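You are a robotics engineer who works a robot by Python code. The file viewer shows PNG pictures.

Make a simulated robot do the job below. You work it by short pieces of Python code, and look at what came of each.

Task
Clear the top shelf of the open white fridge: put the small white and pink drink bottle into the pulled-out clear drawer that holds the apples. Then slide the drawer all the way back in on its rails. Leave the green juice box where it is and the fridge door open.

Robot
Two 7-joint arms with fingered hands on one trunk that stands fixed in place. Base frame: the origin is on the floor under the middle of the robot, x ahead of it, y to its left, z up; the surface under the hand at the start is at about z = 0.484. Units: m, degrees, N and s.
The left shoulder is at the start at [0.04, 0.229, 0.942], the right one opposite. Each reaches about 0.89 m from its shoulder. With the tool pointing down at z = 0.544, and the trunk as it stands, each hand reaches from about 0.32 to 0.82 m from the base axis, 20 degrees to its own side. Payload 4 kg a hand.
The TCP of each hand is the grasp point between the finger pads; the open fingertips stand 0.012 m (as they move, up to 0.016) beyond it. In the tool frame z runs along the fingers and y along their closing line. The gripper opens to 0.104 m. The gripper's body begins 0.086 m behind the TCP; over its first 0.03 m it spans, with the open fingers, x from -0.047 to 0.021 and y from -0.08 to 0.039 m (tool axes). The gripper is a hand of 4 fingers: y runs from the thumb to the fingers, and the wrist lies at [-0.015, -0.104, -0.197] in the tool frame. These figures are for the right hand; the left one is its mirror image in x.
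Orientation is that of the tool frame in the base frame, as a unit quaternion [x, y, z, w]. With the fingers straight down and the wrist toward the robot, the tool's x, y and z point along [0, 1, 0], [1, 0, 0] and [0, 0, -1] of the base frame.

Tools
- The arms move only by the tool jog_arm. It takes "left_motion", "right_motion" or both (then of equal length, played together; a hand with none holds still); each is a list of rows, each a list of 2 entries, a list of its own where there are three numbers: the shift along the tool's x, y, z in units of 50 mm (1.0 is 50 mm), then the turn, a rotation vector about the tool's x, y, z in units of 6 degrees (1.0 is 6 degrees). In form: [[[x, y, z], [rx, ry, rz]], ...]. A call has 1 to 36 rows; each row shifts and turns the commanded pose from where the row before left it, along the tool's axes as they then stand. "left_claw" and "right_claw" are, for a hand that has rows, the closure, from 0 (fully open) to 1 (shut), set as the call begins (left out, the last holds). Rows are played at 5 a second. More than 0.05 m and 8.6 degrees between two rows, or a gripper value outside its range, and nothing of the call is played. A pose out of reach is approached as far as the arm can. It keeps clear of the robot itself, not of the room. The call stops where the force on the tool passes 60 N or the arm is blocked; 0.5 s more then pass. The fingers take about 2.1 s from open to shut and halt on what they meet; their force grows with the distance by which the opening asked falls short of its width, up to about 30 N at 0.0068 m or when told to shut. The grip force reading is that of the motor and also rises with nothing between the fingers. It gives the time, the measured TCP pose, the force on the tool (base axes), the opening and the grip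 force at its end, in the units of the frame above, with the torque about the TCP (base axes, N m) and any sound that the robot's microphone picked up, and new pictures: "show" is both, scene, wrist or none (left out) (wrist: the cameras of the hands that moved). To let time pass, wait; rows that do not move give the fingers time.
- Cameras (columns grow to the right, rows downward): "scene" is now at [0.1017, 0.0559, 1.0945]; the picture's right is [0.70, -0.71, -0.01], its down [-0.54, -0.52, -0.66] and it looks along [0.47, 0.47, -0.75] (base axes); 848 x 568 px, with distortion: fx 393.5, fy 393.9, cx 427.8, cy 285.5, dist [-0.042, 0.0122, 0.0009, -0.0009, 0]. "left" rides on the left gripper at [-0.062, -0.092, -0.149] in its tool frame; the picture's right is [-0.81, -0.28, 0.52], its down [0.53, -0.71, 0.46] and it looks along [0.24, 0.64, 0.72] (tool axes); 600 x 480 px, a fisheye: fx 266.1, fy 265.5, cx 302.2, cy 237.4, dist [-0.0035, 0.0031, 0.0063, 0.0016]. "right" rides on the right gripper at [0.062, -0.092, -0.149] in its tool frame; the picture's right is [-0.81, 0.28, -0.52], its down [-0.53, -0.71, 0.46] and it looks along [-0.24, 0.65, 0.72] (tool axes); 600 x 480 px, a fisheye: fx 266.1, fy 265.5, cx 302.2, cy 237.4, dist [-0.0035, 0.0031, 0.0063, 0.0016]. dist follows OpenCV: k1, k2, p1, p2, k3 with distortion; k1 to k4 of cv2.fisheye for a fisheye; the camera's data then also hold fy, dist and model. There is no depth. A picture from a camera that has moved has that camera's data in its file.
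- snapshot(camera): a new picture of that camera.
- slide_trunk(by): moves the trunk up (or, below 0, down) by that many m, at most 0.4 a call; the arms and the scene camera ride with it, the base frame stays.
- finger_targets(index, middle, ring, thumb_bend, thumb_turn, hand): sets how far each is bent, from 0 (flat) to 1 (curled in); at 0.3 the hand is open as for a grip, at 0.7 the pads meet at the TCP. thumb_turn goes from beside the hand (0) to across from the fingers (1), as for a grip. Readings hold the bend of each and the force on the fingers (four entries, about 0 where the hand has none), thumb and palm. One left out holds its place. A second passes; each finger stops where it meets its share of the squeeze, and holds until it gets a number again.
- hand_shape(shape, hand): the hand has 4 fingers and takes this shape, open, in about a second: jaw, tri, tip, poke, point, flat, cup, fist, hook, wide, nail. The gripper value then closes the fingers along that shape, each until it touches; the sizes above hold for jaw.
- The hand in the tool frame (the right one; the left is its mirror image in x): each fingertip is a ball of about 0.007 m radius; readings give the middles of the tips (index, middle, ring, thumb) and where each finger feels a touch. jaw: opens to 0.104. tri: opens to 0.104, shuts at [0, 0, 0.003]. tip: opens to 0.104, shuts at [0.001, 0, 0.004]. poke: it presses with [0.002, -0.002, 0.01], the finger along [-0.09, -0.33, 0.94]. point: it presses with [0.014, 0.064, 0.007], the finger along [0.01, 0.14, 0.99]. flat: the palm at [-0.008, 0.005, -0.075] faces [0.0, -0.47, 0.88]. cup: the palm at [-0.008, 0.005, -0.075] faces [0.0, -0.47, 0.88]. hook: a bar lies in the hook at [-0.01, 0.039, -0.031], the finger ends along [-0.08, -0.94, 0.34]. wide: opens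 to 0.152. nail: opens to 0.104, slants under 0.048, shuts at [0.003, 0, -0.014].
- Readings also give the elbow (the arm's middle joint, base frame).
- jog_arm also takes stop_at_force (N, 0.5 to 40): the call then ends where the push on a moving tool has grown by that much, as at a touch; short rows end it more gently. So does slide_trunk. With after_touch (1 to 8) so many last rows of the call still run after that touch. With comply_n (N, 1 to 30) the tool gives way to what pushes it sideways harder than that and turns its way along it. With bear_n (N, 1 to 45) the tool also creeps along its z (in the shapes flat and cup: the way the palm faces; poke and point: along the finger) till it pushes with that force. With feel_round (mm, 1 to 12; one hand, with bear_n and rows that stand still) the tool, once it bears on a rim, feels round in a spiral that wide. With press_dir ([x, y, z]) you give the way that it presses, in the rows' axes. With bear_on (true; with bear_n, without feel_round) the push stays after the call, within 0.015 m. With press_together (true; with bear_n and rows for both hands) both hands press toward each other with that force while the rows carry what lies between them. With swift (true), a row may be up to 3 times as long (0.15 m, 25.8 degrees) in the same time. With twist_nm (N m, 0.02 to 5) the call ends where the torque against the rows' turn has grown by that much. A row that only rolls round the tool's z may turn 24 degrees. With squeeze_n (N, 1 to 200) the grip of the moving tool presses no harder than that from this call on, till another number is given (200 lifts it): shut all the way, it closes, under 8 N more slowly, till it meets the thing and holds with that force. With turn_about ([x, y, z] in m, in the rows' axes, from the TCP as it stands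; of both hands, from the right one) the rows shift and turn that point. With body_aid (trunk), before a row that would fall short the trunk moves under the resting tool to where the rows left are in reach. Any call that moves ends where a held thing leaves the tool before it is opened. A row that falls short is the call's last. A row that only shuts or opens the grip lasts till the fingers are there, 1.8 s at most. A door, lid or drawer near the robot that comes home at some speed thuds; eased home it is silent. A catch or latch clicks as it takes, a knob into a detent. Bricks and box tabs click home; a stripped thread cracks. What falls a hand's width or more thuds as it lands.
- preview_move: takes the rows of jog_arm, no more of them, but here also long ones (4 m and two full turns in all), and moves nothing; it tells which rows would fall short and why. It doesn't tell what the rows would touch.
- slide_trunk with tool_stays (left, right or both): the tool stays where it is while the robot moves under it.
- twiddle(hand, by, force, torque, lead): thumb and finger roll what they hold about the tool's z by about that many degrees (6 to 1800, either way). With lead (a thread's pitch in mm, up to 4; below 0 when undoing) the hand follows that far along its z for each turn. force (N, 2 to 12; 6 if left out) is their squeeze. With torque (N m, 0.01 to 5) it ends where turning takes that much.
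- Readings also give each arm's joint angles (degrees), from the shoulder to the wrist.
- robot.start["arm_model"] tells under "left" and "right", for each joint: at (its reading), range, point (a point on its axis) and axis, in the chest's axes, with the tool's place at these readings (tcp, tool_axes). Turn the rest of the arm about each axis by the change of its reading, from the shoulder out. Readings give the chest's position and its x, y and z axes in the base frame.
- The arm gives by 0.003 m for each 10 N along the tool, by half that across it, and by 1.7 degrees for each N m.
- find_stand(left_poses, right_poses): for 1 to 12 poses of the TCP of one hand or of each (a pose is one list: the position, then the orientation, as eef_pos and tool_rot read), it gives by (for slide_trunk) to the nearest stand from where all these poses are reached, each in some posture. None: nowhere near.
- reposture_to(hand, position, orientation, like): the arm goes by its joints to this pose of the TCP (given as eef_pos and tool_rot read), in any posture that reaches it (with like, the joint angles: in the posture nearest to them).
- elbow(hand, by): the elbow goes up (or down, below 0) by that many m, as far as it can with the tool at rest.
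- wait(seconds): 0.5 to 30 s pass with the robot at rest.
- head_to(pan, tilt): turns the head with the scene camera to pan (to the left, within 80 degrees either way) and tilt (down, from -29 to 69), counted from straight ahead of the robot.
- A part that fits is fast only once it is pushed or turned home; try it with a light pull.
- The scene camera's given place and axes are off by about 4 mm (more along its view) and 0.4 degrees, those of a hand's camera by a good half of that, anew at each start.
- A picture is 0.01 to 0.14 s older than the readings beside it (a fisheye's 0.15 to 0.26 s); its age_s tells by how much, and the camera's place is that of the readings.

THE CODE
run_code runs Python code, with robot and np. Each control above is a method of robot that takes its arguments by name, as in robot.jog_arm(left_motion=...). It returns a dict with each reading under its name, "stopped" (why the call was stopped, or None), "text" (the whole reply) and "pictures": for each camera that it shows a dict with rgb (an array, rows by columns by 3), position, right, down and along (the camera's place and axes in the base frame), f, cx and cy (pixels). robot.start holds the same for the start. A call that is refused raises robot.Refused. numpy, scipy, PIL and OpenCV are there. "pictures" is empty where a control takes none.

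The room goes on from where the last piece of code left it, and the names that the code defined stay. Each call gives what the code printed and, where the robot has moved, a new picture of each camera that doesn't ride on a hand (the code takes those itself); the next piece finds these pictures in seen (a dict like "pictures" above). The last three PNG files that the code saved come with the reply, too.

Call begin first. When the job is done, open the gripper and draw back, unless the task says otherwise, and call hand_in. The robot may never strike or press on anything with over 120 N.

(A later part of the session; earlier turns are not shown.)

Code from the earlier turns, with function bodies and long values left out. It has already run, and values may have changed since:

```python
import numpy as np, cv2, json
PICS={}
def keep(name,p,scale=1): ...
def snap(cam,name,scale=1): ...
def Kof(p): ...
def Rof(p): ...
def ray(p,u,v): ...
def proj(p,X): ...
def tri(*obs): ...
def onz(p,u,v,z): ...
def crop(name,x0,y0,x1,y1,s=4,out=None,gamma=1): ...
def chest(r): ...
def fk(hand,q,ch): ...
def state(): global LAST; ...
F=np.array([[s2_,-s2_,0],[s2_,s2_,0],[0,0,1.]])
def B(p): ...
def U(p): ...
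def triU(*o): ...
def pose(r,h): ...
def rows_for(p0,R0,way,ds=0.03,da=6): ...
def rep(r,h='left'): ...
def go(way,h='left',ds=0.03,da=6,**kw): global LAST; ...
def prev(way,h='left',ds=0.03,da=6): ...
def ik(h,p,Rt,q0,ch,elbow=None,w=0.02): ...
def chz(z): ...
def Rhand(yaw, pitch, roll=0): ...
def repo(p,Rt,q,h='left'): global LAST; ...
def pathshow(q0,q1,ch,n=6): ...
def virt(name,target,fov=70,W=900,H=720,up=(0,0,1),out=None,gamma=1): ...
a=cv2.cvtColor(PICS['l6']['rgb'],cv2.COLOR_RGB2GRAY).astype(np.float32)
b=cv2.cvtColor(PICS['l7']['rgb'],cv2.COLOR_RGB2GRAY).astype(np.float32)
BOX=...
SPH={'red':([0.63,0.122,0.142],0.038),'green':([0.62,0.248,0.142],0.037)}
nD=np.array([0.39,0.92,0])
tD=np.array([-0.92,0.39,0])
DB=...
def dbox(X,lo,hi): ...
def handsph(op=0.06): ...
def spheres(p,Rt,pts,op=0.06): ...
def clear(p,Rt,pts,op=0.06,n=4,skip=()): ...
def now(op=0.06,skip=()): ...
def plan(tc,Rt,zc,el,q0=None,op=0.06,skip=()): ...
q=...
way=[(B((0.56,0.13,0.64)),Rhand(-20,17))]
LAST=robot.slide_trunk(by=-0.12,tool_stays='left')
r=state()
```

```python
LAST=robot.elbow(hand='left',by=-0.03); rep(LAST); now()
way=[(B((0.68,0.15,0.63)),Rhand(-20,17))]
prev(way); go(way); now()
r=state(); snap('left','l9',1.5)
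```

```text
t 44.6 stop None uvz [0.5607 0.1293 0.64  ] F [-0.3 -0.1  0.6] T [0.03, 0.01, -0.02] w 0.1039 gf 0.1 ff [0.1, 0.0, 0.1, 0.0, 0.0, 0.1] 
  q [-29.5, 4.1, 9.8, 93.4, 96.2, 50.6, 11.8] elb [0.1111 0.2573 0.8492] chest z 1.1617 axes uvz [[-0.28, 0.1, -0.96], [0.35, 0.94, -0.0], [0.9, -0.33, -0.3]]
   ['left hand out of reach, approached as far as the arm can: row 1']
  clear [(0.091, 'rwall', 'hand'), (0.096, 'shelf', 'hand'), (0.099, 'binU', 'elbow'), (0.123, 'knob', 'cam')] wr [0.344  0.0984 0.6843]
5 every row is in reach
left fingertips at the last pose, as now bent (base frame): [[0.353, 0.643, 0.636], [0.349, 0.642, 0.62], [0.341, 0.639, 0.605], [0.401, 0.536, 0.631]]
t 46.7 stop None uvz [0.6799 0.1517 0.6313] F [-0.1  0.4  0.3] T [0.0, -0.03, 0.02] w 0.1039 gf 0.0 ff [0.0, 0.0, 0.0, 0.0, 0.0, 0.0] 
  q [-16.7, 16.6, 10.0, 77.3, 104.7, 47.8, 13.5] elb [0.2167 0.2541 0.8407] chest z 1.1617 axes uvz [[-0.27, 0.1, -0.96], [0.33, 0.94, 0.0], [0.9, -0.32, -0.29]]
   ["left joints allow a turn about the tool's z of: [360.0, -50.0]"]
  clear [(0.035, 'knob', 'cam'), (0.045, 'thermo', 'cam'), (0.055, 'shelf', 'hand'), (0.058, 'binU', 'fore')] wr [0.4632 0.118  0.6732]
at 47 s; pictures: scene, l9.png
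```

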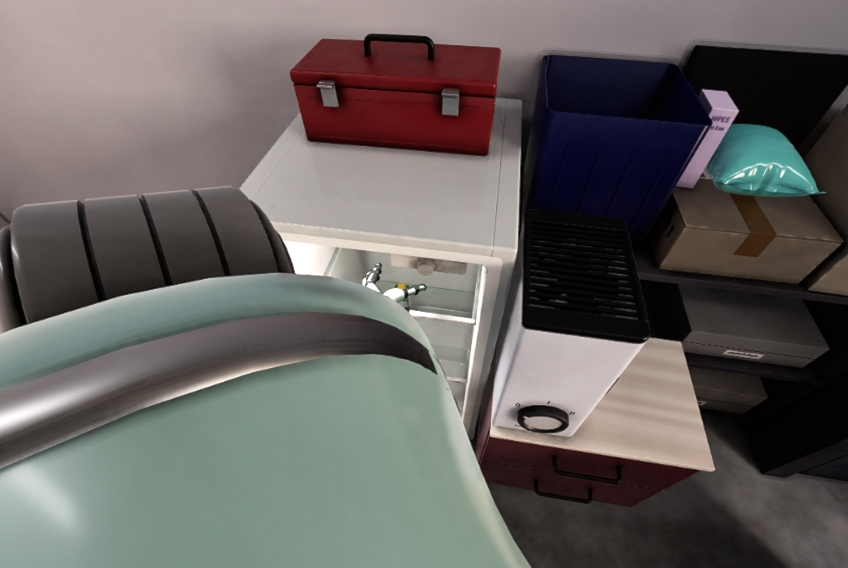

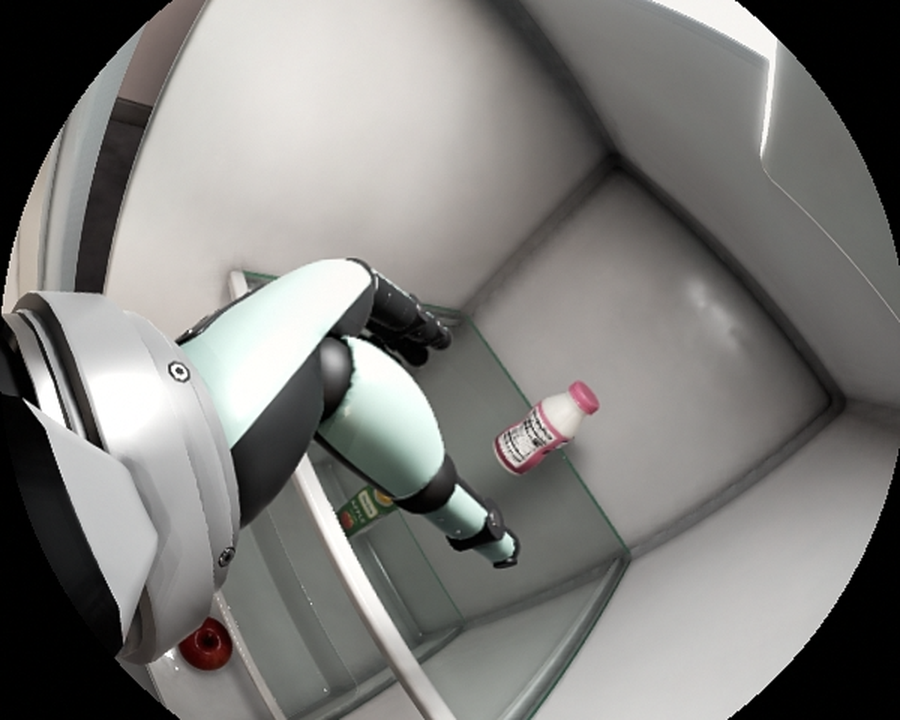

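```python
go([(B((0.69,0.16,0.612)),Rhand(-20,16))]); now()
LAST=robot.elbow(hand='left',by=-0.02); rep(LAST); now()
LAST=robot.slide_trunk(by=-0.06,tool_stays='left'); rep(LAST); now()
```

```text
t 48.0 stop None uvz [0.6907 0.1588 0.6123] F [ 0.1 -0.7 -0.3] T [-0.01, 0.01, 0.02] w 0.1039 gf 0.0 ff [0.1, 0.0, 0.0, 0.0, 0.1, 0.0] 
  q [-14.0, 18.2, 8.6, 69.5, 100.5, 46.5, 21.3] elb [0.234  0.2501 0.8385] chest z 1.1617 axes uvz [[-0.26, 0.09, -0.96], [0.34, 0.94, -0.0], [0.9, -0.33, -0.27]]
   ["left joints allow a turn about the tool's z of: [60.0, -50.0]"]
  clear [(0.036, 'shelf', 'hand'), (0.05, 'binU', 'fore'), (0.054, 'knob', 'cam'), (0.056, 'thermo', 'cam')] wr [0.4731 0.1277 0.6516]
t 49.0 stop None uvz [0.6899 0.1592 0.6116] F [ 1.1 -0.2 -0.4] T [-0.01, 0.01, 0.01] w 0.1039 gf 0.0 ff [0.0, 0.1, 0.1, 0.0, 0.0, 0.1] 
  q [-10.8, 7.4, 25.3, 69.7, 84.7, 34.0, 20.1] elb [0.2055 0.2028 0.8239] chest z 1.1605 axes uvz [[-0.26, 0.1, -0.96], [0.35, 0.94, -0.0], [0.9, -0.33, -0.28]]
  clear [(0.035, 'shelf', 'hand'), (0.054, 'knob', 'cam'), (0.056, 'thermo', 'cam'), (0.073, 'binU', 'fore')] wr [0.4724 0.129  0.6521]
t 50.6 stop None uvz [0.69   0.1594 0.6121] F [-0.4  0.1  0.4] T [-0.02, -0.03, 0.0] w 0.1039 gf 0.1 ff [0.0, 0.0, 0.0, 0.0, 0.0, 0.0] 
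  q [-12.9, 1.7, 32.5, 85.6, 98.4, 28.3, -2.2] elb [0.1706 0.1896 0.7635] chest z 1.1046 axes uvz [[-0.26, 0.1, -0.96], [0.35, 0.94, 0.0], [0.9, -0.33, -0.28]]
  clear [(0.035, 'shelf', 'hand'), (0.054, 'knob', 'cam'), (0.056, 'thermo', 'cam'), (0.081, 'binU', 'fore')] wr [0.4725 0.1288 0.6524]
at 51 s; pictures: scene
```

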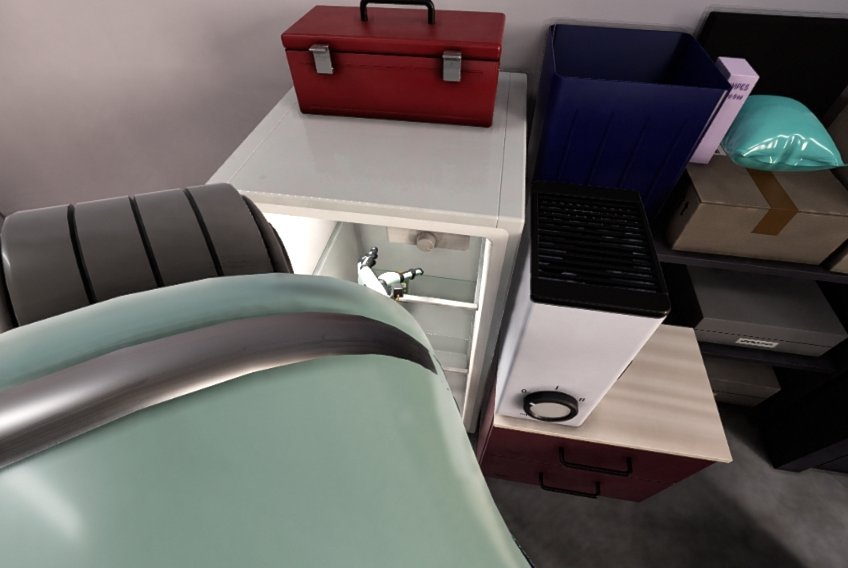

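```python
LAST=robot.slide_trunk(by=-0.09,tool_stays='left'); rep(LAST); now()
go([(B((0.74,0.10,0.612)),Rhand(-15,16))]); now()
r=state(); snap('left','l10')
go([(B((0.77,0.19,0.607)),Rhand(-20,16))]); now()
r=state(); snap('left','l11')
virt('l9',(0.87,0.155,0.585),fov=30,W=700,H=700); virt('l10',(0.87,0.155,0.585),fov=35,W=700,H=700); virt('l11',(0.87,0.155,0.585),fov=35,W=700,H=700)
```

```text
t 52.5 stop None uvz [0.6895 0.1606 0.612 ] F [-0.4  1.7 -0.2] T [-0.02, -0.04, 0.0] w 0.1039 gf 0.0 ff [0.0, 0.0, 0.1, 0.0, 0.1, 0.0] 
  q [-17.2, 2.9, 31.8, 104.5, 124.9, 35.4, -29.4] elb [0.1595 0.2094 0.6806] chest z 1.0146 axes uvz [[-0.26, 0.1, -0.96], [0.35, 0.94, 0.0], [0.9, -0.33, -0.28]]
  clear [(0.035, 'shelf', 'hand'), (0.055, 'knob', 'cam'), (0.056, 'thermo', 'cam'), (0.074, 'binU', 'fore')] wr [0.472  0.1297 0.652 ]
t 53.6 stop None uvz [0.7404 0.0991 0.6129] F [ 0.4 -0.4 -0.6] T [0.02, 0.01, 0.03] w 0.1039 gf 0.1 ff [0.0, 0.0, 0.0, 0.1, 0.0, 0.0] 
  q [-7.5, 12.9, 17.2, 95.1, 120.9, 53.9, -20.4] elb [0.2385 0.2046 0.68  ] chest z 1.012 axes uvz [[-0.27, 0.07, -0.96], [0.26, 0.97, 0.0], [0.93, -0.25, -0.28]]
   ["left joints allow a turn about the tool's z of: [360.0, -60.0]"]
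  clear [(0.031, 'rwall', 'wrist'), (0.036, 'shelf', 'hand'), (0.045, 'thermo', 'cam'), (0.047, 'knob', 'cam')] wr [0.5266 0.0485 0.6525]
t 55.3 stop None uvz [0.7687 0.1911 0.605 ] F [ 0.9 -0.4 -0.9] T [-0.01, -0.01, 0.0] w 0.1039 gf 0.0 ff [0.1, 0.0, 0.1, 0.0, 0.0, 0.1] 
  q [-14.7, 21.7, 24.8, 90.4, 129.8, 40.7, -17.0] elb [0.2502 0.2711 0.7037] chest z 1.012 axes uvz [[-0.26, 0.09, -0.96], [0.34, 0.94, -0.0], [0.91, -0.32, -0.27]]
   ["left joints allow a turn about the tool's z of: [240.0, -30.0]"]
  clear [(0.016, 'binU', 'elbow'), (0.028, 'shelf', 'hand'), (0.053, 'thermo', 'cam'), (0.077, 'lamp', 'cam')] wr [0.5515 0.1584 0.645 ]
at 56 s; pictures: scene, vl9.png, vl10.png, vl11.png
```

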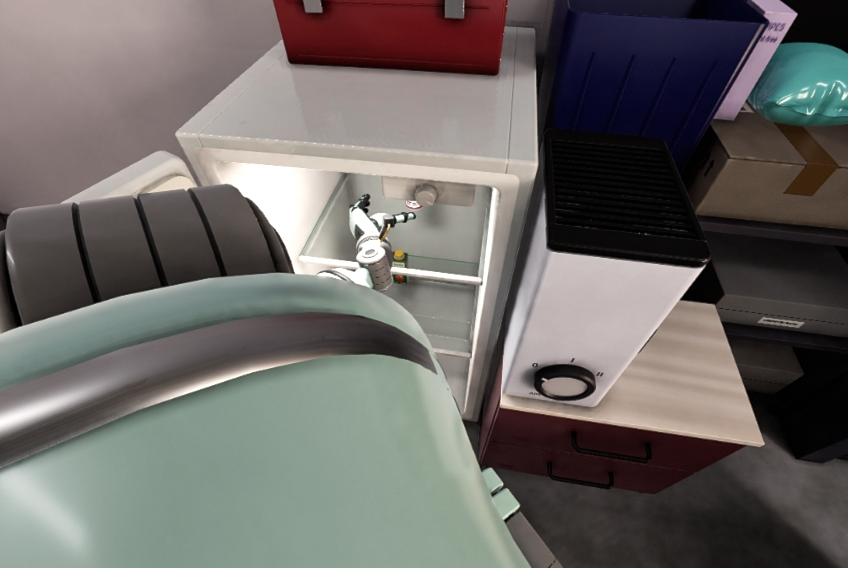

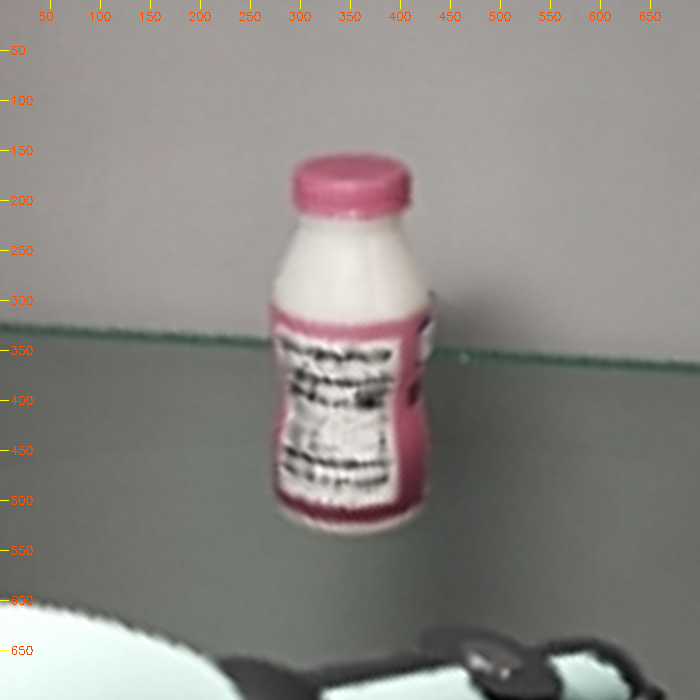

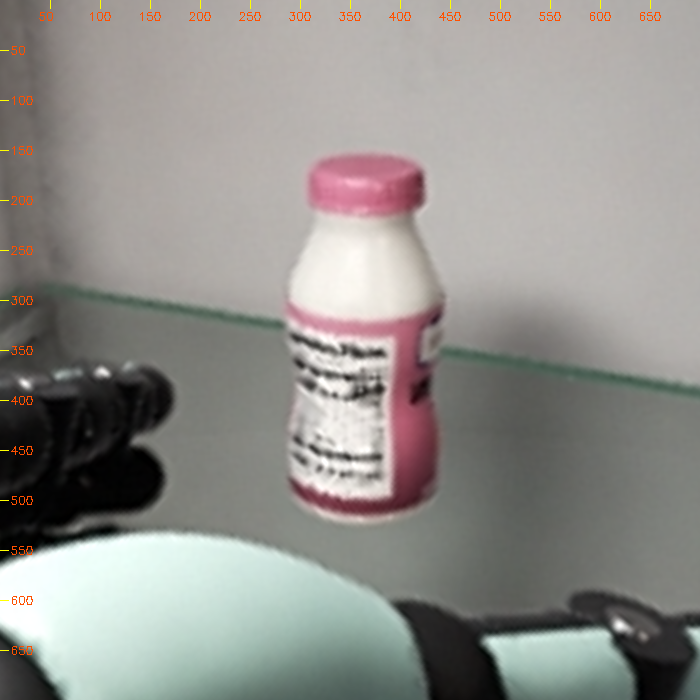

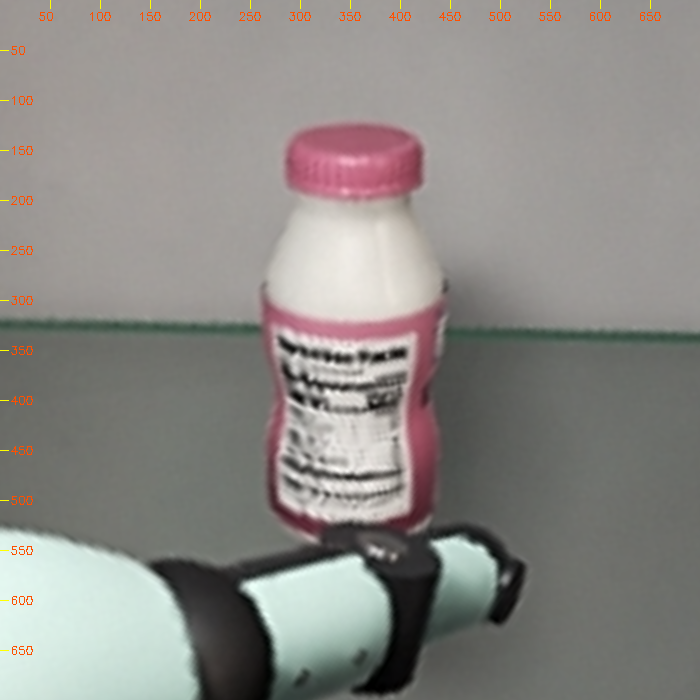

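```python
LAST=robot.elbow(hand='left',by=-0.03); rep(LAST); now()
print('cap',triU(('vl9',352,168),('vl10',367,168),('vl11',355,140)))
print('cap+',triU(('vl9',352,168),('vl10',367,168),('vl11',355,140),('vl5',456,297),('vl6',474.5,307)))
print('base',triU(('vl9',350,503),('vl10',362,493)))
print('shoulder',triU(('vl9',353,298),('vl10',366,298),('vl11',355,286)))
def onu(p,x,y,u):
    o,d=ray(p,x,y); o=o@F; d=d@F; return (o+d*(u-o[0])/d[0]).round(4)
for n,pp in [('vl9',[(293,190),(411,190),(272,300),(434,300),(281,400),(420,400),(274,460),(428,460),(352,168),(350,503)]),('vl11',[(286,165),(424,165),(262,290),(448,290),(273,400),(432,400),(266,460),(440,460),(355,140)])]:
    print([onu(n,x,y,0.872)[1:].tolist() for x,y in pp])
print(onu('vl9',350,534,0.872-0.019),onu('vl10',362,522,0.872-0.019))
```

```text
t 56.9 stop None uvz [0.7686 0.1904 0.6066] F [-0.1 -0.4  0.4] T [-0.03, -0.01, 0.0] w 0.1039 gf 0.0 ff [0.0, 0.0, 0.0, 0.0, 0.1, 0.0] 
  q [-6.8, 9.3, 38.3, 90.4, 129.8, 28.6, -34.6] elb [0.2329 0.1988 0.6746] chest z 1.0124 axes uvz [[-0.26, 0.09, -0.96], [0.34, 0.94, -0.0], [0.9, -0.32, -0.28]]
  clear [(0.03, 'shelf', 'hand'), (0.049, 'binU', 'fore'), (0.051, 'thermo', 'cam'), (0.076, 'lamp', 'cam')] wr [0.5513 0.1579 0.6467]
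cap (array([0.8815, 0.155 , 0.6357]), [0.0012, 0.0008, 0.0007])
cap+ (array([0.8795, 0.1541, 0.6373]), [0.0022, 0.0004, 0.0011, 0.0042, 0.0016])
base (array([0.8862, 0.1575, 0.5265]), [0.0009, 0.0009])
shoulder (array([0.8815, 0.1549, 0.5972]), [0.0011, 0.0003, 0.0008])
[[0.1711, 0.631], [0.1386, 0.6323], [0.1778, 0.5982], [0.1316, 0.6008], [0.1758, 0.5668], [0.1348, 0.5697], [0.1784, 0.5467], [0.132, 0.5503], [0.1547, 0.6378], [0.1553, 0.5338]]
[[0.1701, 0.632], [0.1378, 0.6324], [0.1769, 0.6001], [0.131, 0.6009], [0.1751, 0.5692], [0.1339, 0.5701], [0.1775, 0.551], [0.1312, 0.5521], [0.1539, 0.6382]]
[0.853  0.1525 0.5346] [0.853  0.1442 0.5388]
at 57 s; pictures: scene
```

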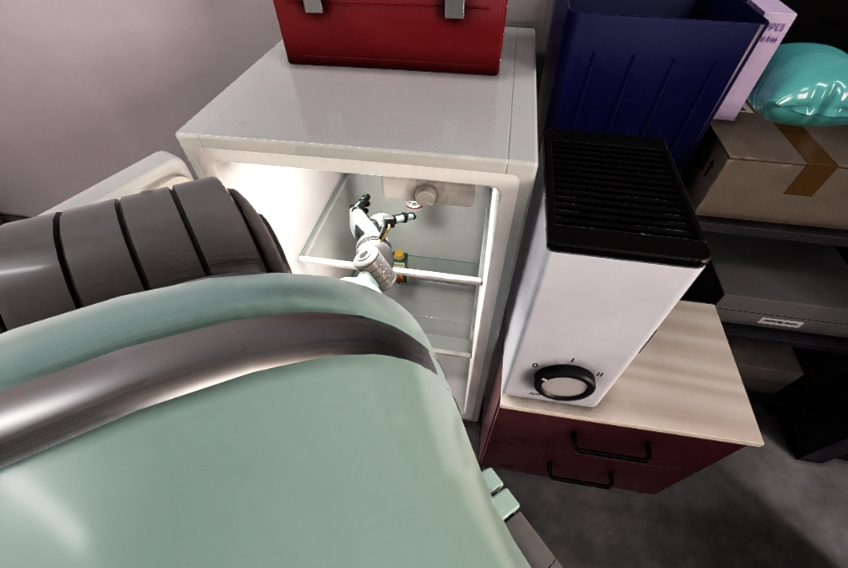

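```python
LAST=robot.hand_shape(shape='tri',hand='left'); print(LAST['left_fingertips'],LAST['left_bend'])
go([(B((0.825,0.172,0.592)),Rhand(-20,16))],ds=0.015,stop_at_force=6); now()
r=state(); snap('left','l12',1.5); virt('l12',(0.88,0.155,0.585),fov=50,W=700,H=700)
print(proj('vl12',B((0.880,0.155,0.636))))
```

```text
[[-0.0078, 0.0589, 0.0025], [0.0086, 0.0595, 0.0038], [0.0252, -0.0077, -0.0516], [-0.0009, -0.0597, 0.0023]] [0.31, 0.3, 0.93, 0.3, 0.97]
t 61.4 stop None uvz [0.8264 0.1732 0.5908] F [-0.4  0.7 -0.3] T [0.0, -0.01, -0.02] w 0.102 gf 0.0 ff [0.0, 0.0, 0.1, 0.0, 0.0, 0.1] 
  q [2.1, 14.8, 35.6, 76.1, 122.1, 26.6, -26.8] elb [0.2913 0.1814 0.6857] chest z 1.012 axes uvz [[-0.26, 0.09, -0.96], [0.34, 0.94, -0.0], [0.9, -0.33, -0.28]]
   ["left joints allow a turn about the tool's z of: [240.0, -30.0]"]
  clear [(0.014, 'shelf', 'hand'), (0.068, 'thermo', 'cam'), (0.079, 'binU', 'fore'), (0.091, 'lamp', 'cam')] wr [0.609  0.1423 0.6312]
[[350.         187.13304239]]
at 62 s; pictures: scene, l12.png, vl12.png
```

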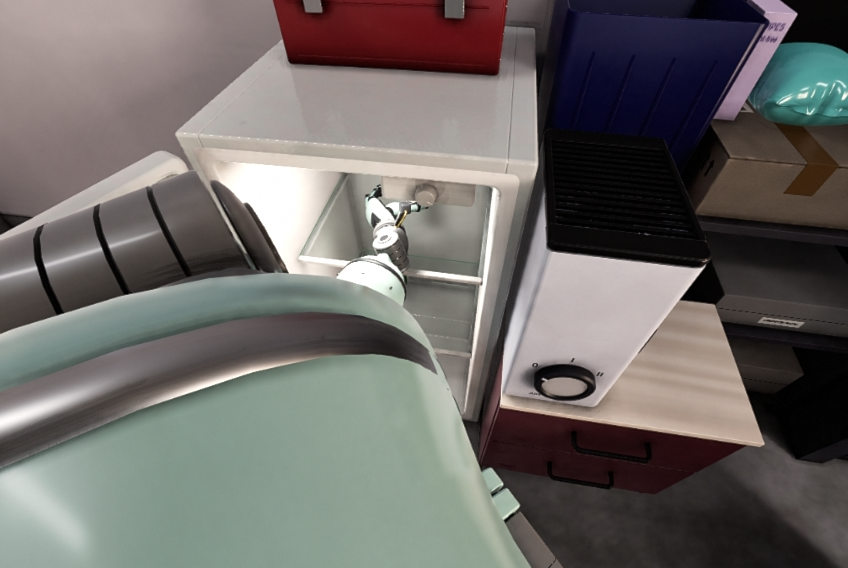

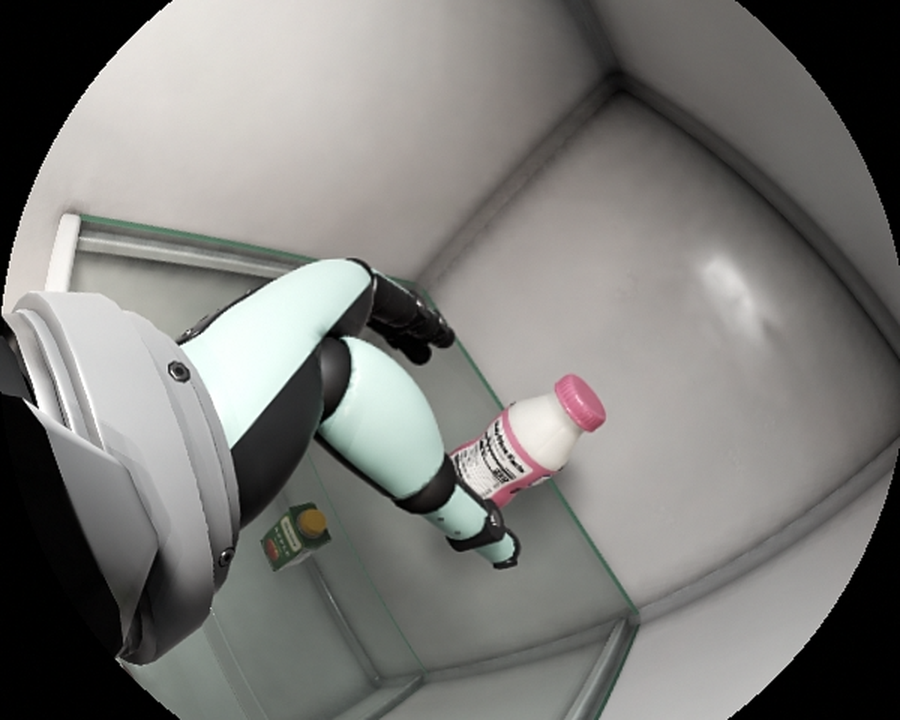

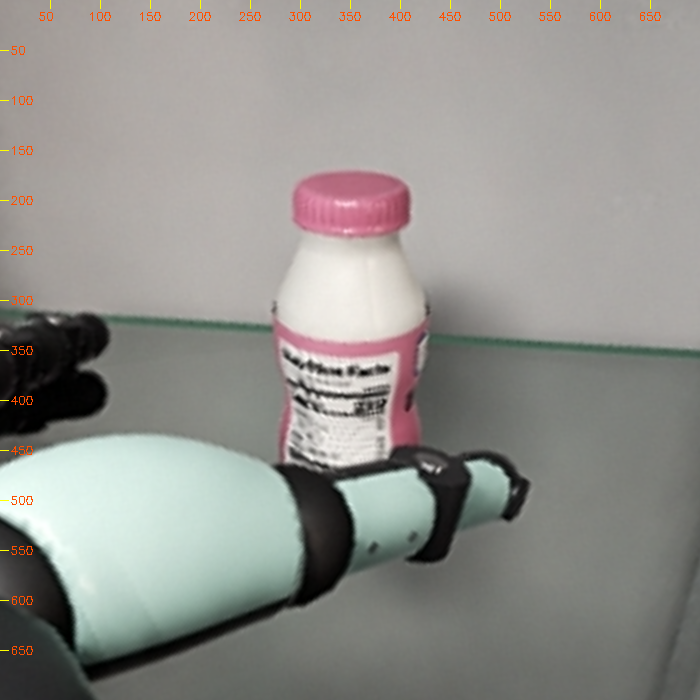

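```python
go([(B((0.8755,0.156,0.584)),Rhand(-20,16))],ds=0.01,stop_at_force=5); now()
r=state(); rep(r); snap('left','l13',1.5); virt('l13',(0.88,0.155,0.585),fov=60,W=700,H=700)
print(proj('vl13',B((0.880,0.155,0.636))))
```

```text
t 64.5 stop None uvz [0.8771 0.1556 0.5841] F [-0.4 -0.   0.1] T [-0.01, 0.04, 0.02] w 0.102 gf 0.2 ff [0.1, 0.0, 0.0, 0.0, 0.1, 0.1] 
  q [12.2, 18.6, 34.6, 61.2, 110.2, 23.7, -17.5] elb [0.3428 0.157  0.7055] chest z 1.012 axes uvz [[-0.26, 0.1, -0.96], [0.34, 0.94, 0.0], [0.9, -0.33, -0.28]]
   ["left joints allow a turn about the tool's z of: [60.0, -160.0]"]
  clear [(0.008, 'shelf', 'hand'), (0.077, 'thermo', 'fore'), (0.082, 'binU', 'elbow'), (0.083, 'knob', 'fore')] wr [0.6596 0.1243 0.6237]
t 65.0 stop None uvz [0.877  0.1556 0.5842] F [-0.6  0.2  0.2] T [-0.01, -0.03, 0.01] w 0.102 gf 0.0 ff [0.0, 0.1, 0.1, 0.0, 0.0, 0.1] 
  q [12.2, 18.6, 34.6, 61.2, 110.3, 23.7, -17.6] elb [0.3428 0.157  0.7055] chest z 1.012 axes uvz [[-0.26, 0.1, -0.96], [0.35, 0.94, 0.01], [0.9, -0.33, -0.28]]
[[350.         188.26649676]]
at 65 s; pictures: scene, l13.png, vl13.png
```

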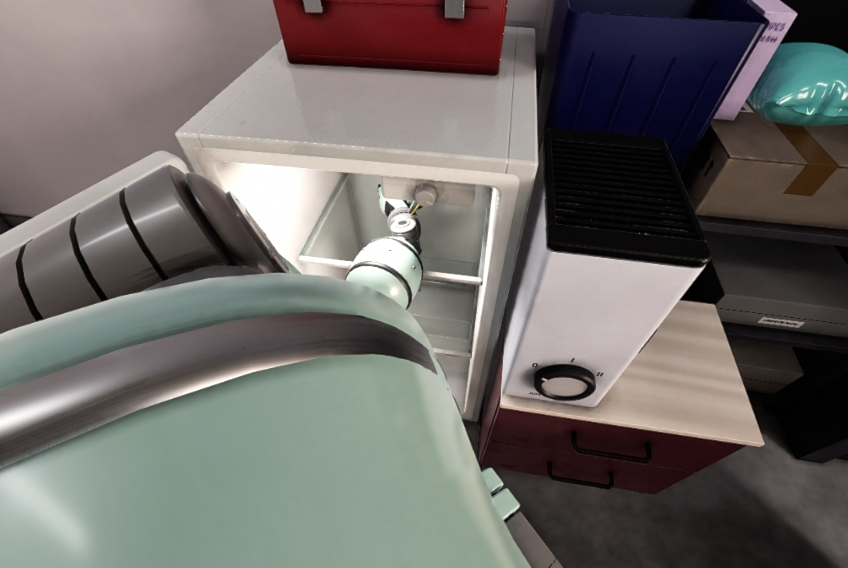

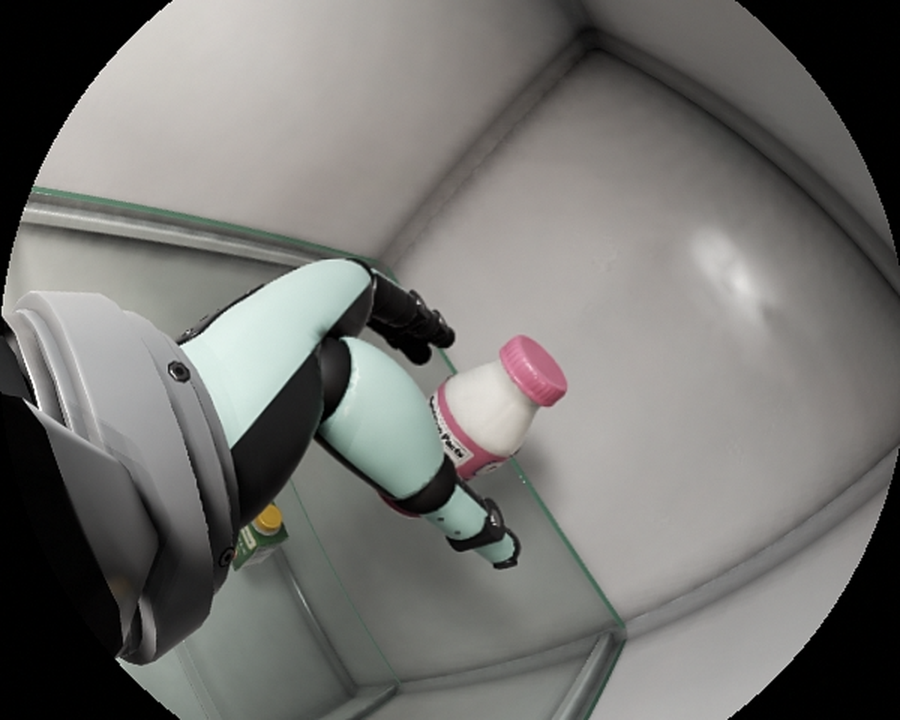

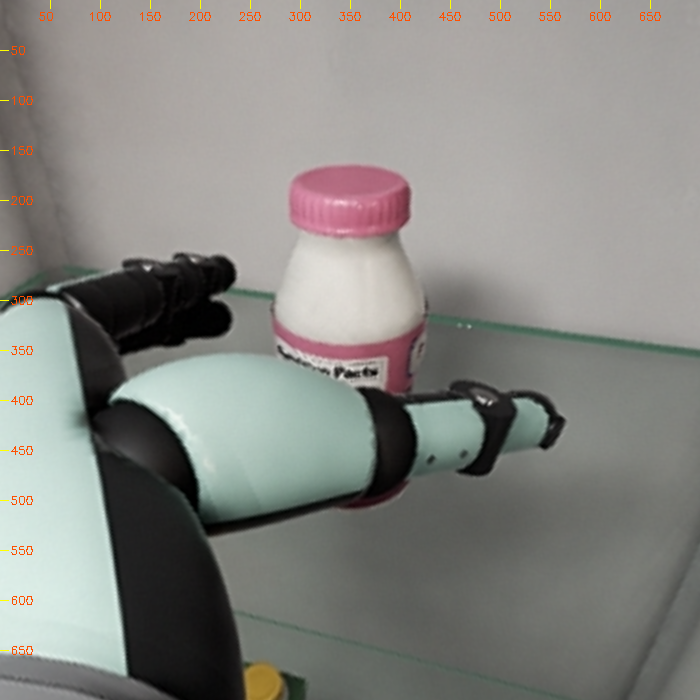

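```python
Z=[[0,0,0],[0,0,0]]
LAST=robot.jog_arm(left_motion=[Z]*12,left_claw=1.0,squeeze_n=7); rep(LAST); print(LAST['left_fingertips'],LAST['left_bend'])
r=state(); rep(r); print(r['left_fingertips'],r['left_bend'])
snap('left','l14',1.5); virt('l14',(0.88,0.155,0.585),fov=60,W=700,H=700)
```

```text
t 69.5 stop None uvz [0.877  0.1556 0.5839] F [ 0.5  0.4 -0.5] T [0.03, 0.05, -0.01] w 0.0342 gf 7.0 ff [4.4, 3.1, 0.0, 0.1, 7.7, 0.0] 
  q [12.2, 18.6, 34.6, 61.2, 110.3, 23.7, -17.6] elb [0.3428 0.157  0.7055] chest z 1.012 axes uvz [[-0.26, 0.1, -0.96], [0.35, 0.94, 0.01], [0.9, -0.33, -0.28]]
   ["left joints allow a turn about the tool's z of: [60.0, -160.0]"]
[[-0.0087, 0.0234, 0.0038], [0.0077, 0.0216, 0.0041], [0.025, -0.005, -0.0656], [-0.0007, -0.0307, 0.0028]] [0.58, 0.59, 1.0, 0.55, 1.0]
t 70.1 stop None uvz [0.877  0.1556 0.5839] F [-0.2 -0.4 -0.1] T [-0.01, 0.02, 0.0] w 0.0342 gf 7.2 ff [4.5, 3.1, 0.1, 0.0, 7.5, 0.0] 
  q [12.2, 18.6, 34.6, 61.2, 110.3, 23.7, -17.6] elb [0.3428 0.157  0.7055] chest z 1.012 axes uvz [[-0.26, 0.1, -0.96], [0.35, 0.94, 0.01], [0.9, -0.33, -0.28]]
[[-0.0087, 0.0234, 0.0038], [0.0077, 0.0216, 0.0041], [0.025, -0.005, -0.0656], [-0.0007, -0.0307, 0.0028]] [0.58, 0.59, 1.0, 0.55, 1.0]
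at 70 s; pictures: scene, l14.png, vl14.png
```

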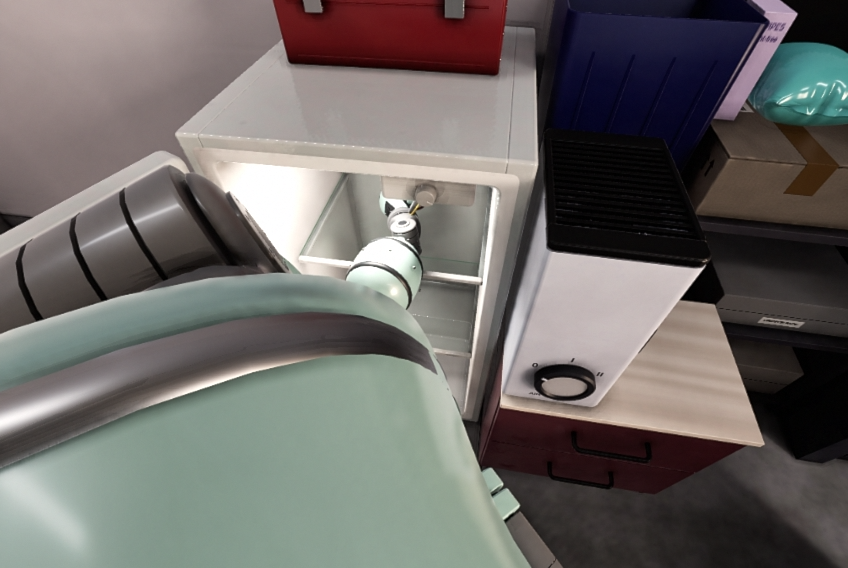

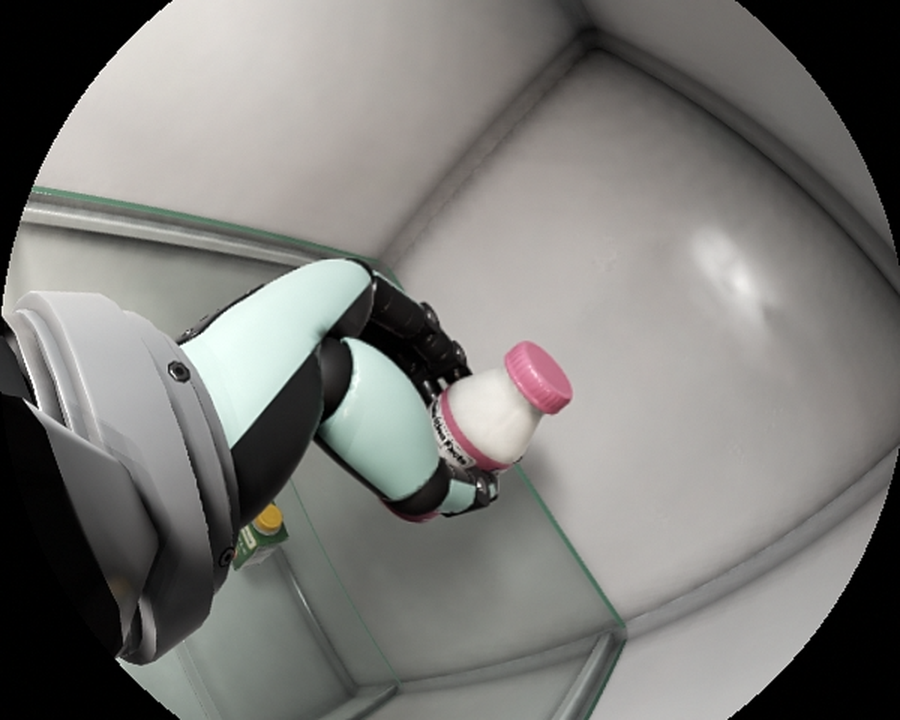

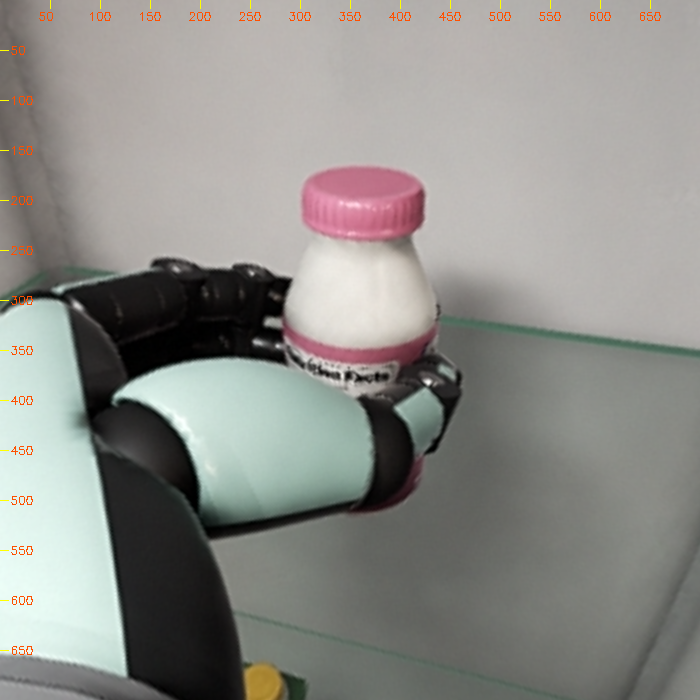

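```python
f0=np.array(robot.wait(seconds=1.5)['left_force'])
go([(B((0.872,0.156,0.608)),Rhand(-20,16))],ds=0.008); now(0.035)
r=robot.wait(seconds=1.5); LAST=r; print(f0,r['left_force'],r['left_fingertips'])
snap('left','l15',1.5)
```

```text
t 72.8 stop None uvz [0.8704 0.1552 0.6076] F [ 1.2  0.8 -1.1] T [0.02, 0.05, 0.01] w 0.0355 gf 7.0 ff [5.0, 3.1, 0.0, 0.0, 8.0, 0.1] 
  q [10.0, 18.1, 34.5, 68.4, 121.5, 26.4, -28.4] elb [0.3379 0.1648 0.6999] chest z 1.012 axes uvz [[-0.26, 0.09, -0.96], [0.35, 0.94, -0.0], [0.9, -0.33, -0.28]]
   ["left joints allow a turn about the tool's z of: [80.0, -180.0]"]
  clear [(0.031, 'shelf', 'hand'), (0.067, 'thermo', 'fore'), (0.073, 'knob', 'fore'), (0.081, 'binU', 'elbow')] wr [0.6529 0.1247 0.6478]
[-0.1 -0.8  0.4] [0.4, -0.2, -1.5] [[-0.0082, 0.0218, 0.0039], [0.0087, 0.0211, 0.0042], [0.0251, -0.0037, -0.066], [-0.0007, -0.0307, 0.0028]]
at 74 s; pictures: scene, l15.png
```

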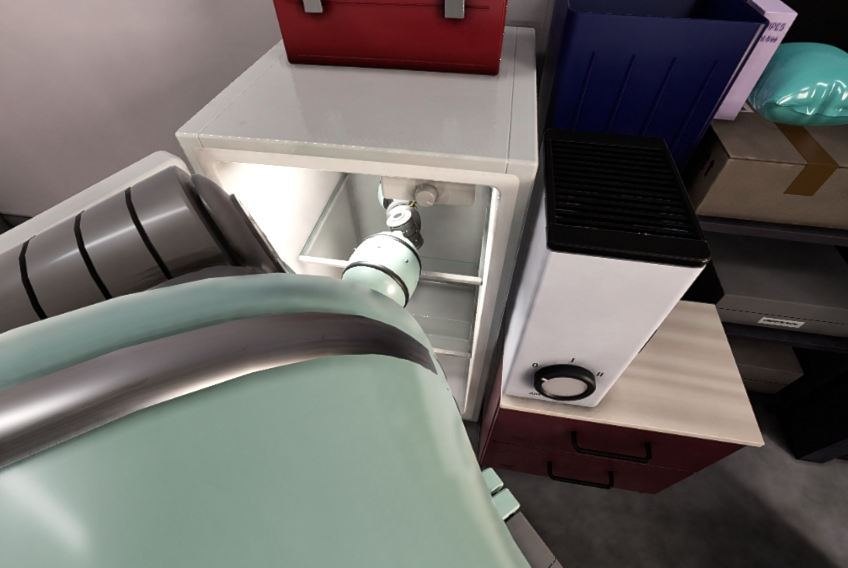

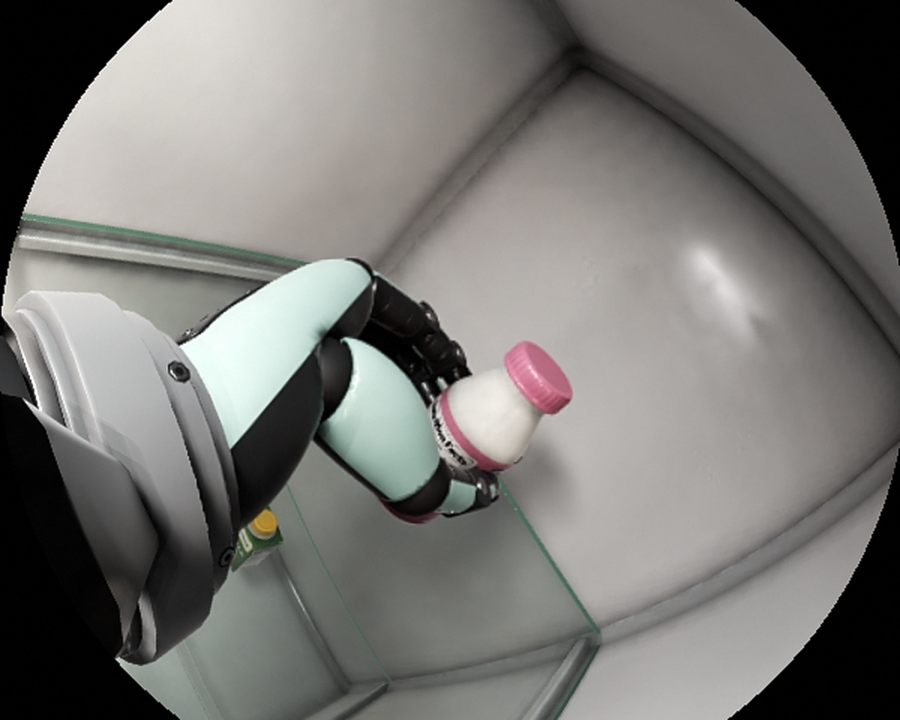

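```python
def minclear(op=0.035):
    p,Rt=pose(LAST,'left'); pf,_,pts=fk('left',LAST['left_joint angles'],chest(LAST)); pts=pts.copy(); pts[5]=p+Rt@[0.015,-0.104,-0.197]
    c=clear(p,Rt,pts,op,n=30); return min(o[0] for o in c if o[1] in ('binU','door','binL') and o[2] in ('elbow','fore','upper'))
def tuck(th=0.05,by=-0.02):
    global LAST
    if minclear()<th:
        LAST=robot.elbow(hand='left',by=by); print('  tucked',U(LAST['left_elbow']),LAST['left_joint angles'],minclear())
for u,v in [(0.80,0.15),(0.73,0.14),(0.66,0.13)]:
    go([(B((u,v,0.61)),Rhand(-20,16))],ds=0.015); now(0.035)
    if LAST['stopped']: break
    tuck()
snap('left','l16',1.5); print(LAST['left_fingertips'])
```

```text
t 75.6 stop None uvz [0.7998 0.1518 0.6113] F [ 0.4  0.2 -0.4] T [0.04, 0.05, 0.05] w 0.0334 gf 7.1 ff [4.3, 3.1, 0.0, 0.0, 7.4, 0.1] 
  q [-1.6, 12.6, 32.4, 85.8, 126.4, 33.5, -31.1] elb [0.2657 0.1854 0.6791] chest z 1.012 axes uvz [[-0.26, 0.09, -0.96], [0.34, 0.94, 0.0], [0.9, -0.32, -0.28]]
   ["left joints allow a turn about the tool's z of: [230.0, -40.0]"]
  clear [(0.035, 'shelf', 'hand'), (0.046, 'thermo', 'cam'), (0.074, 'lamp', 'cam'), (0.075, 'knob', 'cam')] wr [0.5826 0.1191 0.6514]
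t 77.1 stop None uvz [0.7297 0.1394 0.6104] F [-0.1 -0.4 -1.6] T [0.02, 0.02, -0.05] w 0.0334 gf 7.4 ff [4.6, 2.9, 0.1, 0.0, 7.6, 0.1] 
  q [-13.5, 12.1, 24.3, 98.2, 125.1, 43.4, -23.3] elb [0.2135 0.2298 0.6824] chest z 1.0125 axes uvz [[-0.26, 0.09, -0.96], [0.34, 0.94, 0.0], [0.91, -0.32, -0.28]]
   ["left joints allow a turn about the tool's z of: [230.0, -40.0]"]
  clear [(0.034, 'shelf', 'hand'), (0.047, 'thermo', 'cam'), (0.049, 'knob', 'cam'), (0.067, 'binU', 'elbow')] wr [0.5125 0.1066 0.6503]
t 78.5 stop None uvz [0.6589 0.1297 0.6096] F [-0.1 -0.2 -0.8] T [-0.02, 0.01, -0.01] w 0.034 gf 7.0 ff [4.3, 3.3, 0.0, 0.0, 7.6, 0.0] 
  q [-24.0, 11.1, 17.5, 108.5, 121.7, 50.7, -16.7] elb [0.1673 0.264  0.695 ] chest z 1.0122 axes uvz [[-0.26, 0.09, -0.96], [0.34, 0.94, -0.01], [0.9, -0.33, -0.27]]
   ["left joints allow a turn about the tool's z of: [220.0, -40.0]"]
  clear [(0.033, 'shelf', 'hand'), (0.054, 'binU', 'elbow'), (0.062, 'knob', 'cam'), (0.076, 'thermo', 'cam')] wr [0.4414 0.0989 0.6499]
[[-0.0082, 0.0218, 0.0039], [0.0084, 0.0209, 0.0042], [0.0251, -0.0037, -0.066], [0.0002, -0.0291, 0.003]]
at 79 s; pictures: scene, l16.png
```

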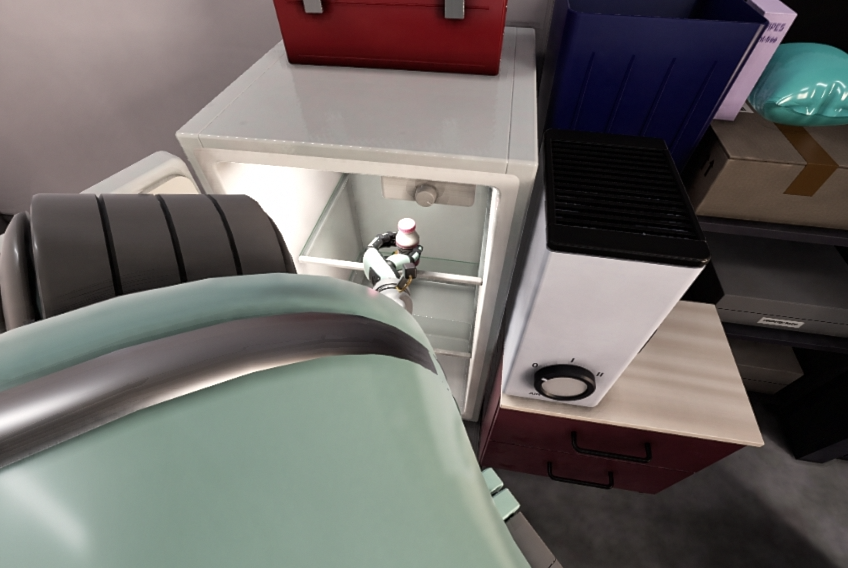

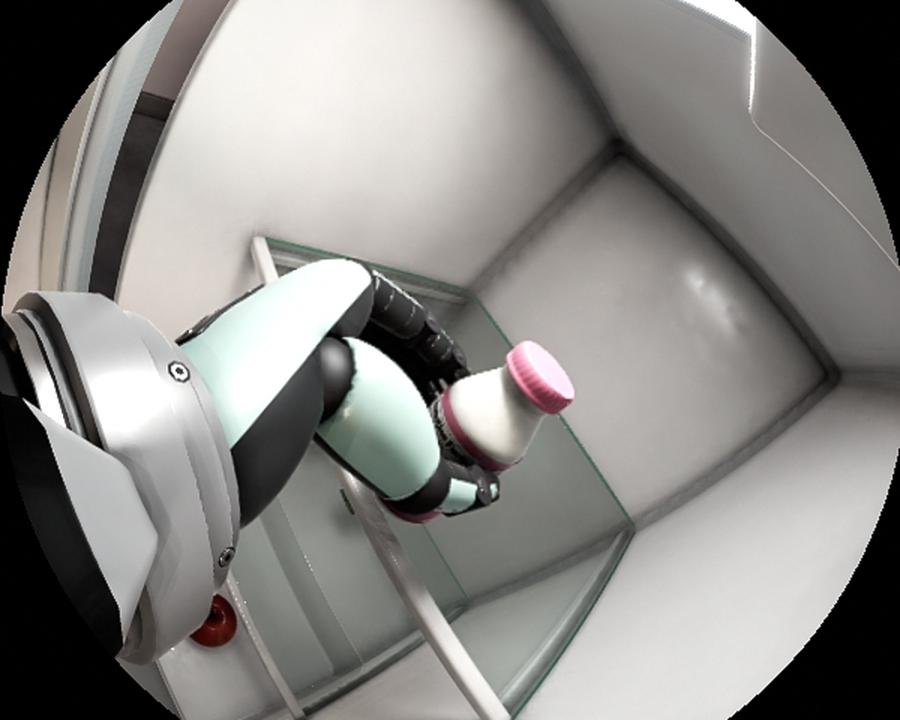

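```python
def capc(name):
    a=PICS[name]['rgb'].astype(int); m=(a[...,0]-a[...,1]>35)&(a[...,0]>110); m[:200]=0; m[285:]=0; m[:,:333]=0; m[:,400:]=0
    ys,xs=np.nonzero(m); return xs.mean().round(1),ys.mean().round(1),len(xs)
tuck(0.07)
go([(B((0.585,0.13,0.61)),Rhand(-20,16))],ds=0.015); now(0.035); tuck(0.06)
go([(B((0.58,0.13,0.50)),Rhand(-20,16))],ds=0.02); now(0.035); tuck(0.06)
go([(B((0.59,0.13,0.41)),Rhand(-20,16))],ds=0.02); now(0.035); tuck(0.06)
snap('left','l17',1.5); print(LAST['left_fingertips'])
for n in ['l14','l15','l16','l17']: print(capc(n))
print(LAST['right_eef_pos'],LAST['right_elbow'])
```

```text
tucked [0.151  0.2403 0.6851] [-22.2, 6.2, 21.4, 108.4, 120.6, 45.9, -20.5] 0.083
t 80.8 stop None uvz [0.5858 0.1304 0.6089] F [-0.1  0.9 -0.8] T [-0.04, 0.02, -0.02] w 0.0344 gf 7.1 ff [4.3, 3.2, 0.1, 0.0, 7.6, 0.1] 
  q [-34.8, 12.4, 9.2, 116.3, 115.4, 59.6, -8.0] elb [0.1258 0.3075 0.7184] chest z 1.0123 axes uvz [[-0.26, 0.1, -0.96], [0.34, 0.94, 0.01], [0.9, -0.33, -0.27]]
   ["left joints allow a turn about the tool's z of: [200.0, -50.0]"]
  clear [(0.03, 'binU', 'elbow'), (0.063, 'shelf', 'hand'), (0.116, 'rwall', 'hand'), (0.117, 'knob', 'cam')] wr [0.3681 0.0992 0.6478]
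  tucked [0.108  0.2867 0.7116] [-33.7, 7.3, 12.8, 116.4, 114.0, 54.4, -11.1] 0.057
t 83.1 stop None uvz [0.5787 0.1298 0.5011] F [-0.2  0.8 -1.1] T [0.03, 0.02, 0.05] w 0.0347 gf 7.4 ff [4.7, 2.9, 0.0, 0.0, 7.7, 0.1] 
  q [-28.6, 11.8, 3.8, 93.3, 102.8, 57.3, 12.0] elb [0.1456 0.2804 0.703 ] chest z 1.0102 axes uvz [[-0.26, 0.1, -0.96], [0.34, 0.94, 0.0], [0.9, -0.33, -0.28]]
   ["left joints allow a turn about the tool's z of: [360.0, -60.0]"]
  clear [(0.048, 'binU', 'elbow'), (0.051, 'shelf', 'hand'), (0.115, 'rwall', 'hand'), (0.138, 'door', 'elbow')] wr [0.3614 0.0985 0.5416]
  tucked [0.1257 0.2629 0.698 ] [-28.1, 7.0, 8.8, 93.5, 99.3, 52.1, 10.4] 0.072
t 85.3 stop None uvz [0.5896 0.1297 0.4094] F [ 0.4  0.  -0.9] T [-0.01, 0.04, 0.03] w 0.0334 gf 7.1 ff [4.2, 3.3, 0.1, 0.0, 7.5, 0.0] 
  q [-16.7, 12.6, -1.3, 64.9, 92.7, 57.5, 32.7] elb [0.1944 0.2344 0.683 ] chest z 1.0134 axes uvz [[-0.26, 0.09, -0.96], [0.34, 0.94, -0.0], [0.9, -0.33, -0.27]]
   ["left joints allow a turn about the tool's z of: [50.0, -70.0]"]
  clear [(0.07, 'binU', 'elbow'), (0.111, 'shelf', 'hand'), (0.115, 'rwall', 'hand'), (0.136, 'lowshelf', 'hand')] wr [0.3721 0.0989 0.4493]
[[-0.0082, 0.0218, 0.0039], [0.0087, 0.0218, 0.0043], [0.0251, -0.0037, -0.066], [0.0008, -0.0307, 0.003]]
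(np.float64(358.4), np.float64(251.1), 1422)
(np.float64(358.3), np.float64(251.0), 1398)
(np.float64(353.6), np.float64(252.1), 631)
(np.float64(360.3), np.float64(252.6), 1200)
[0.537, -0.1291, 0.98] [0.2902, -0.4324, 1.1311]
at 85 s; pictures: scene, l17.png
```

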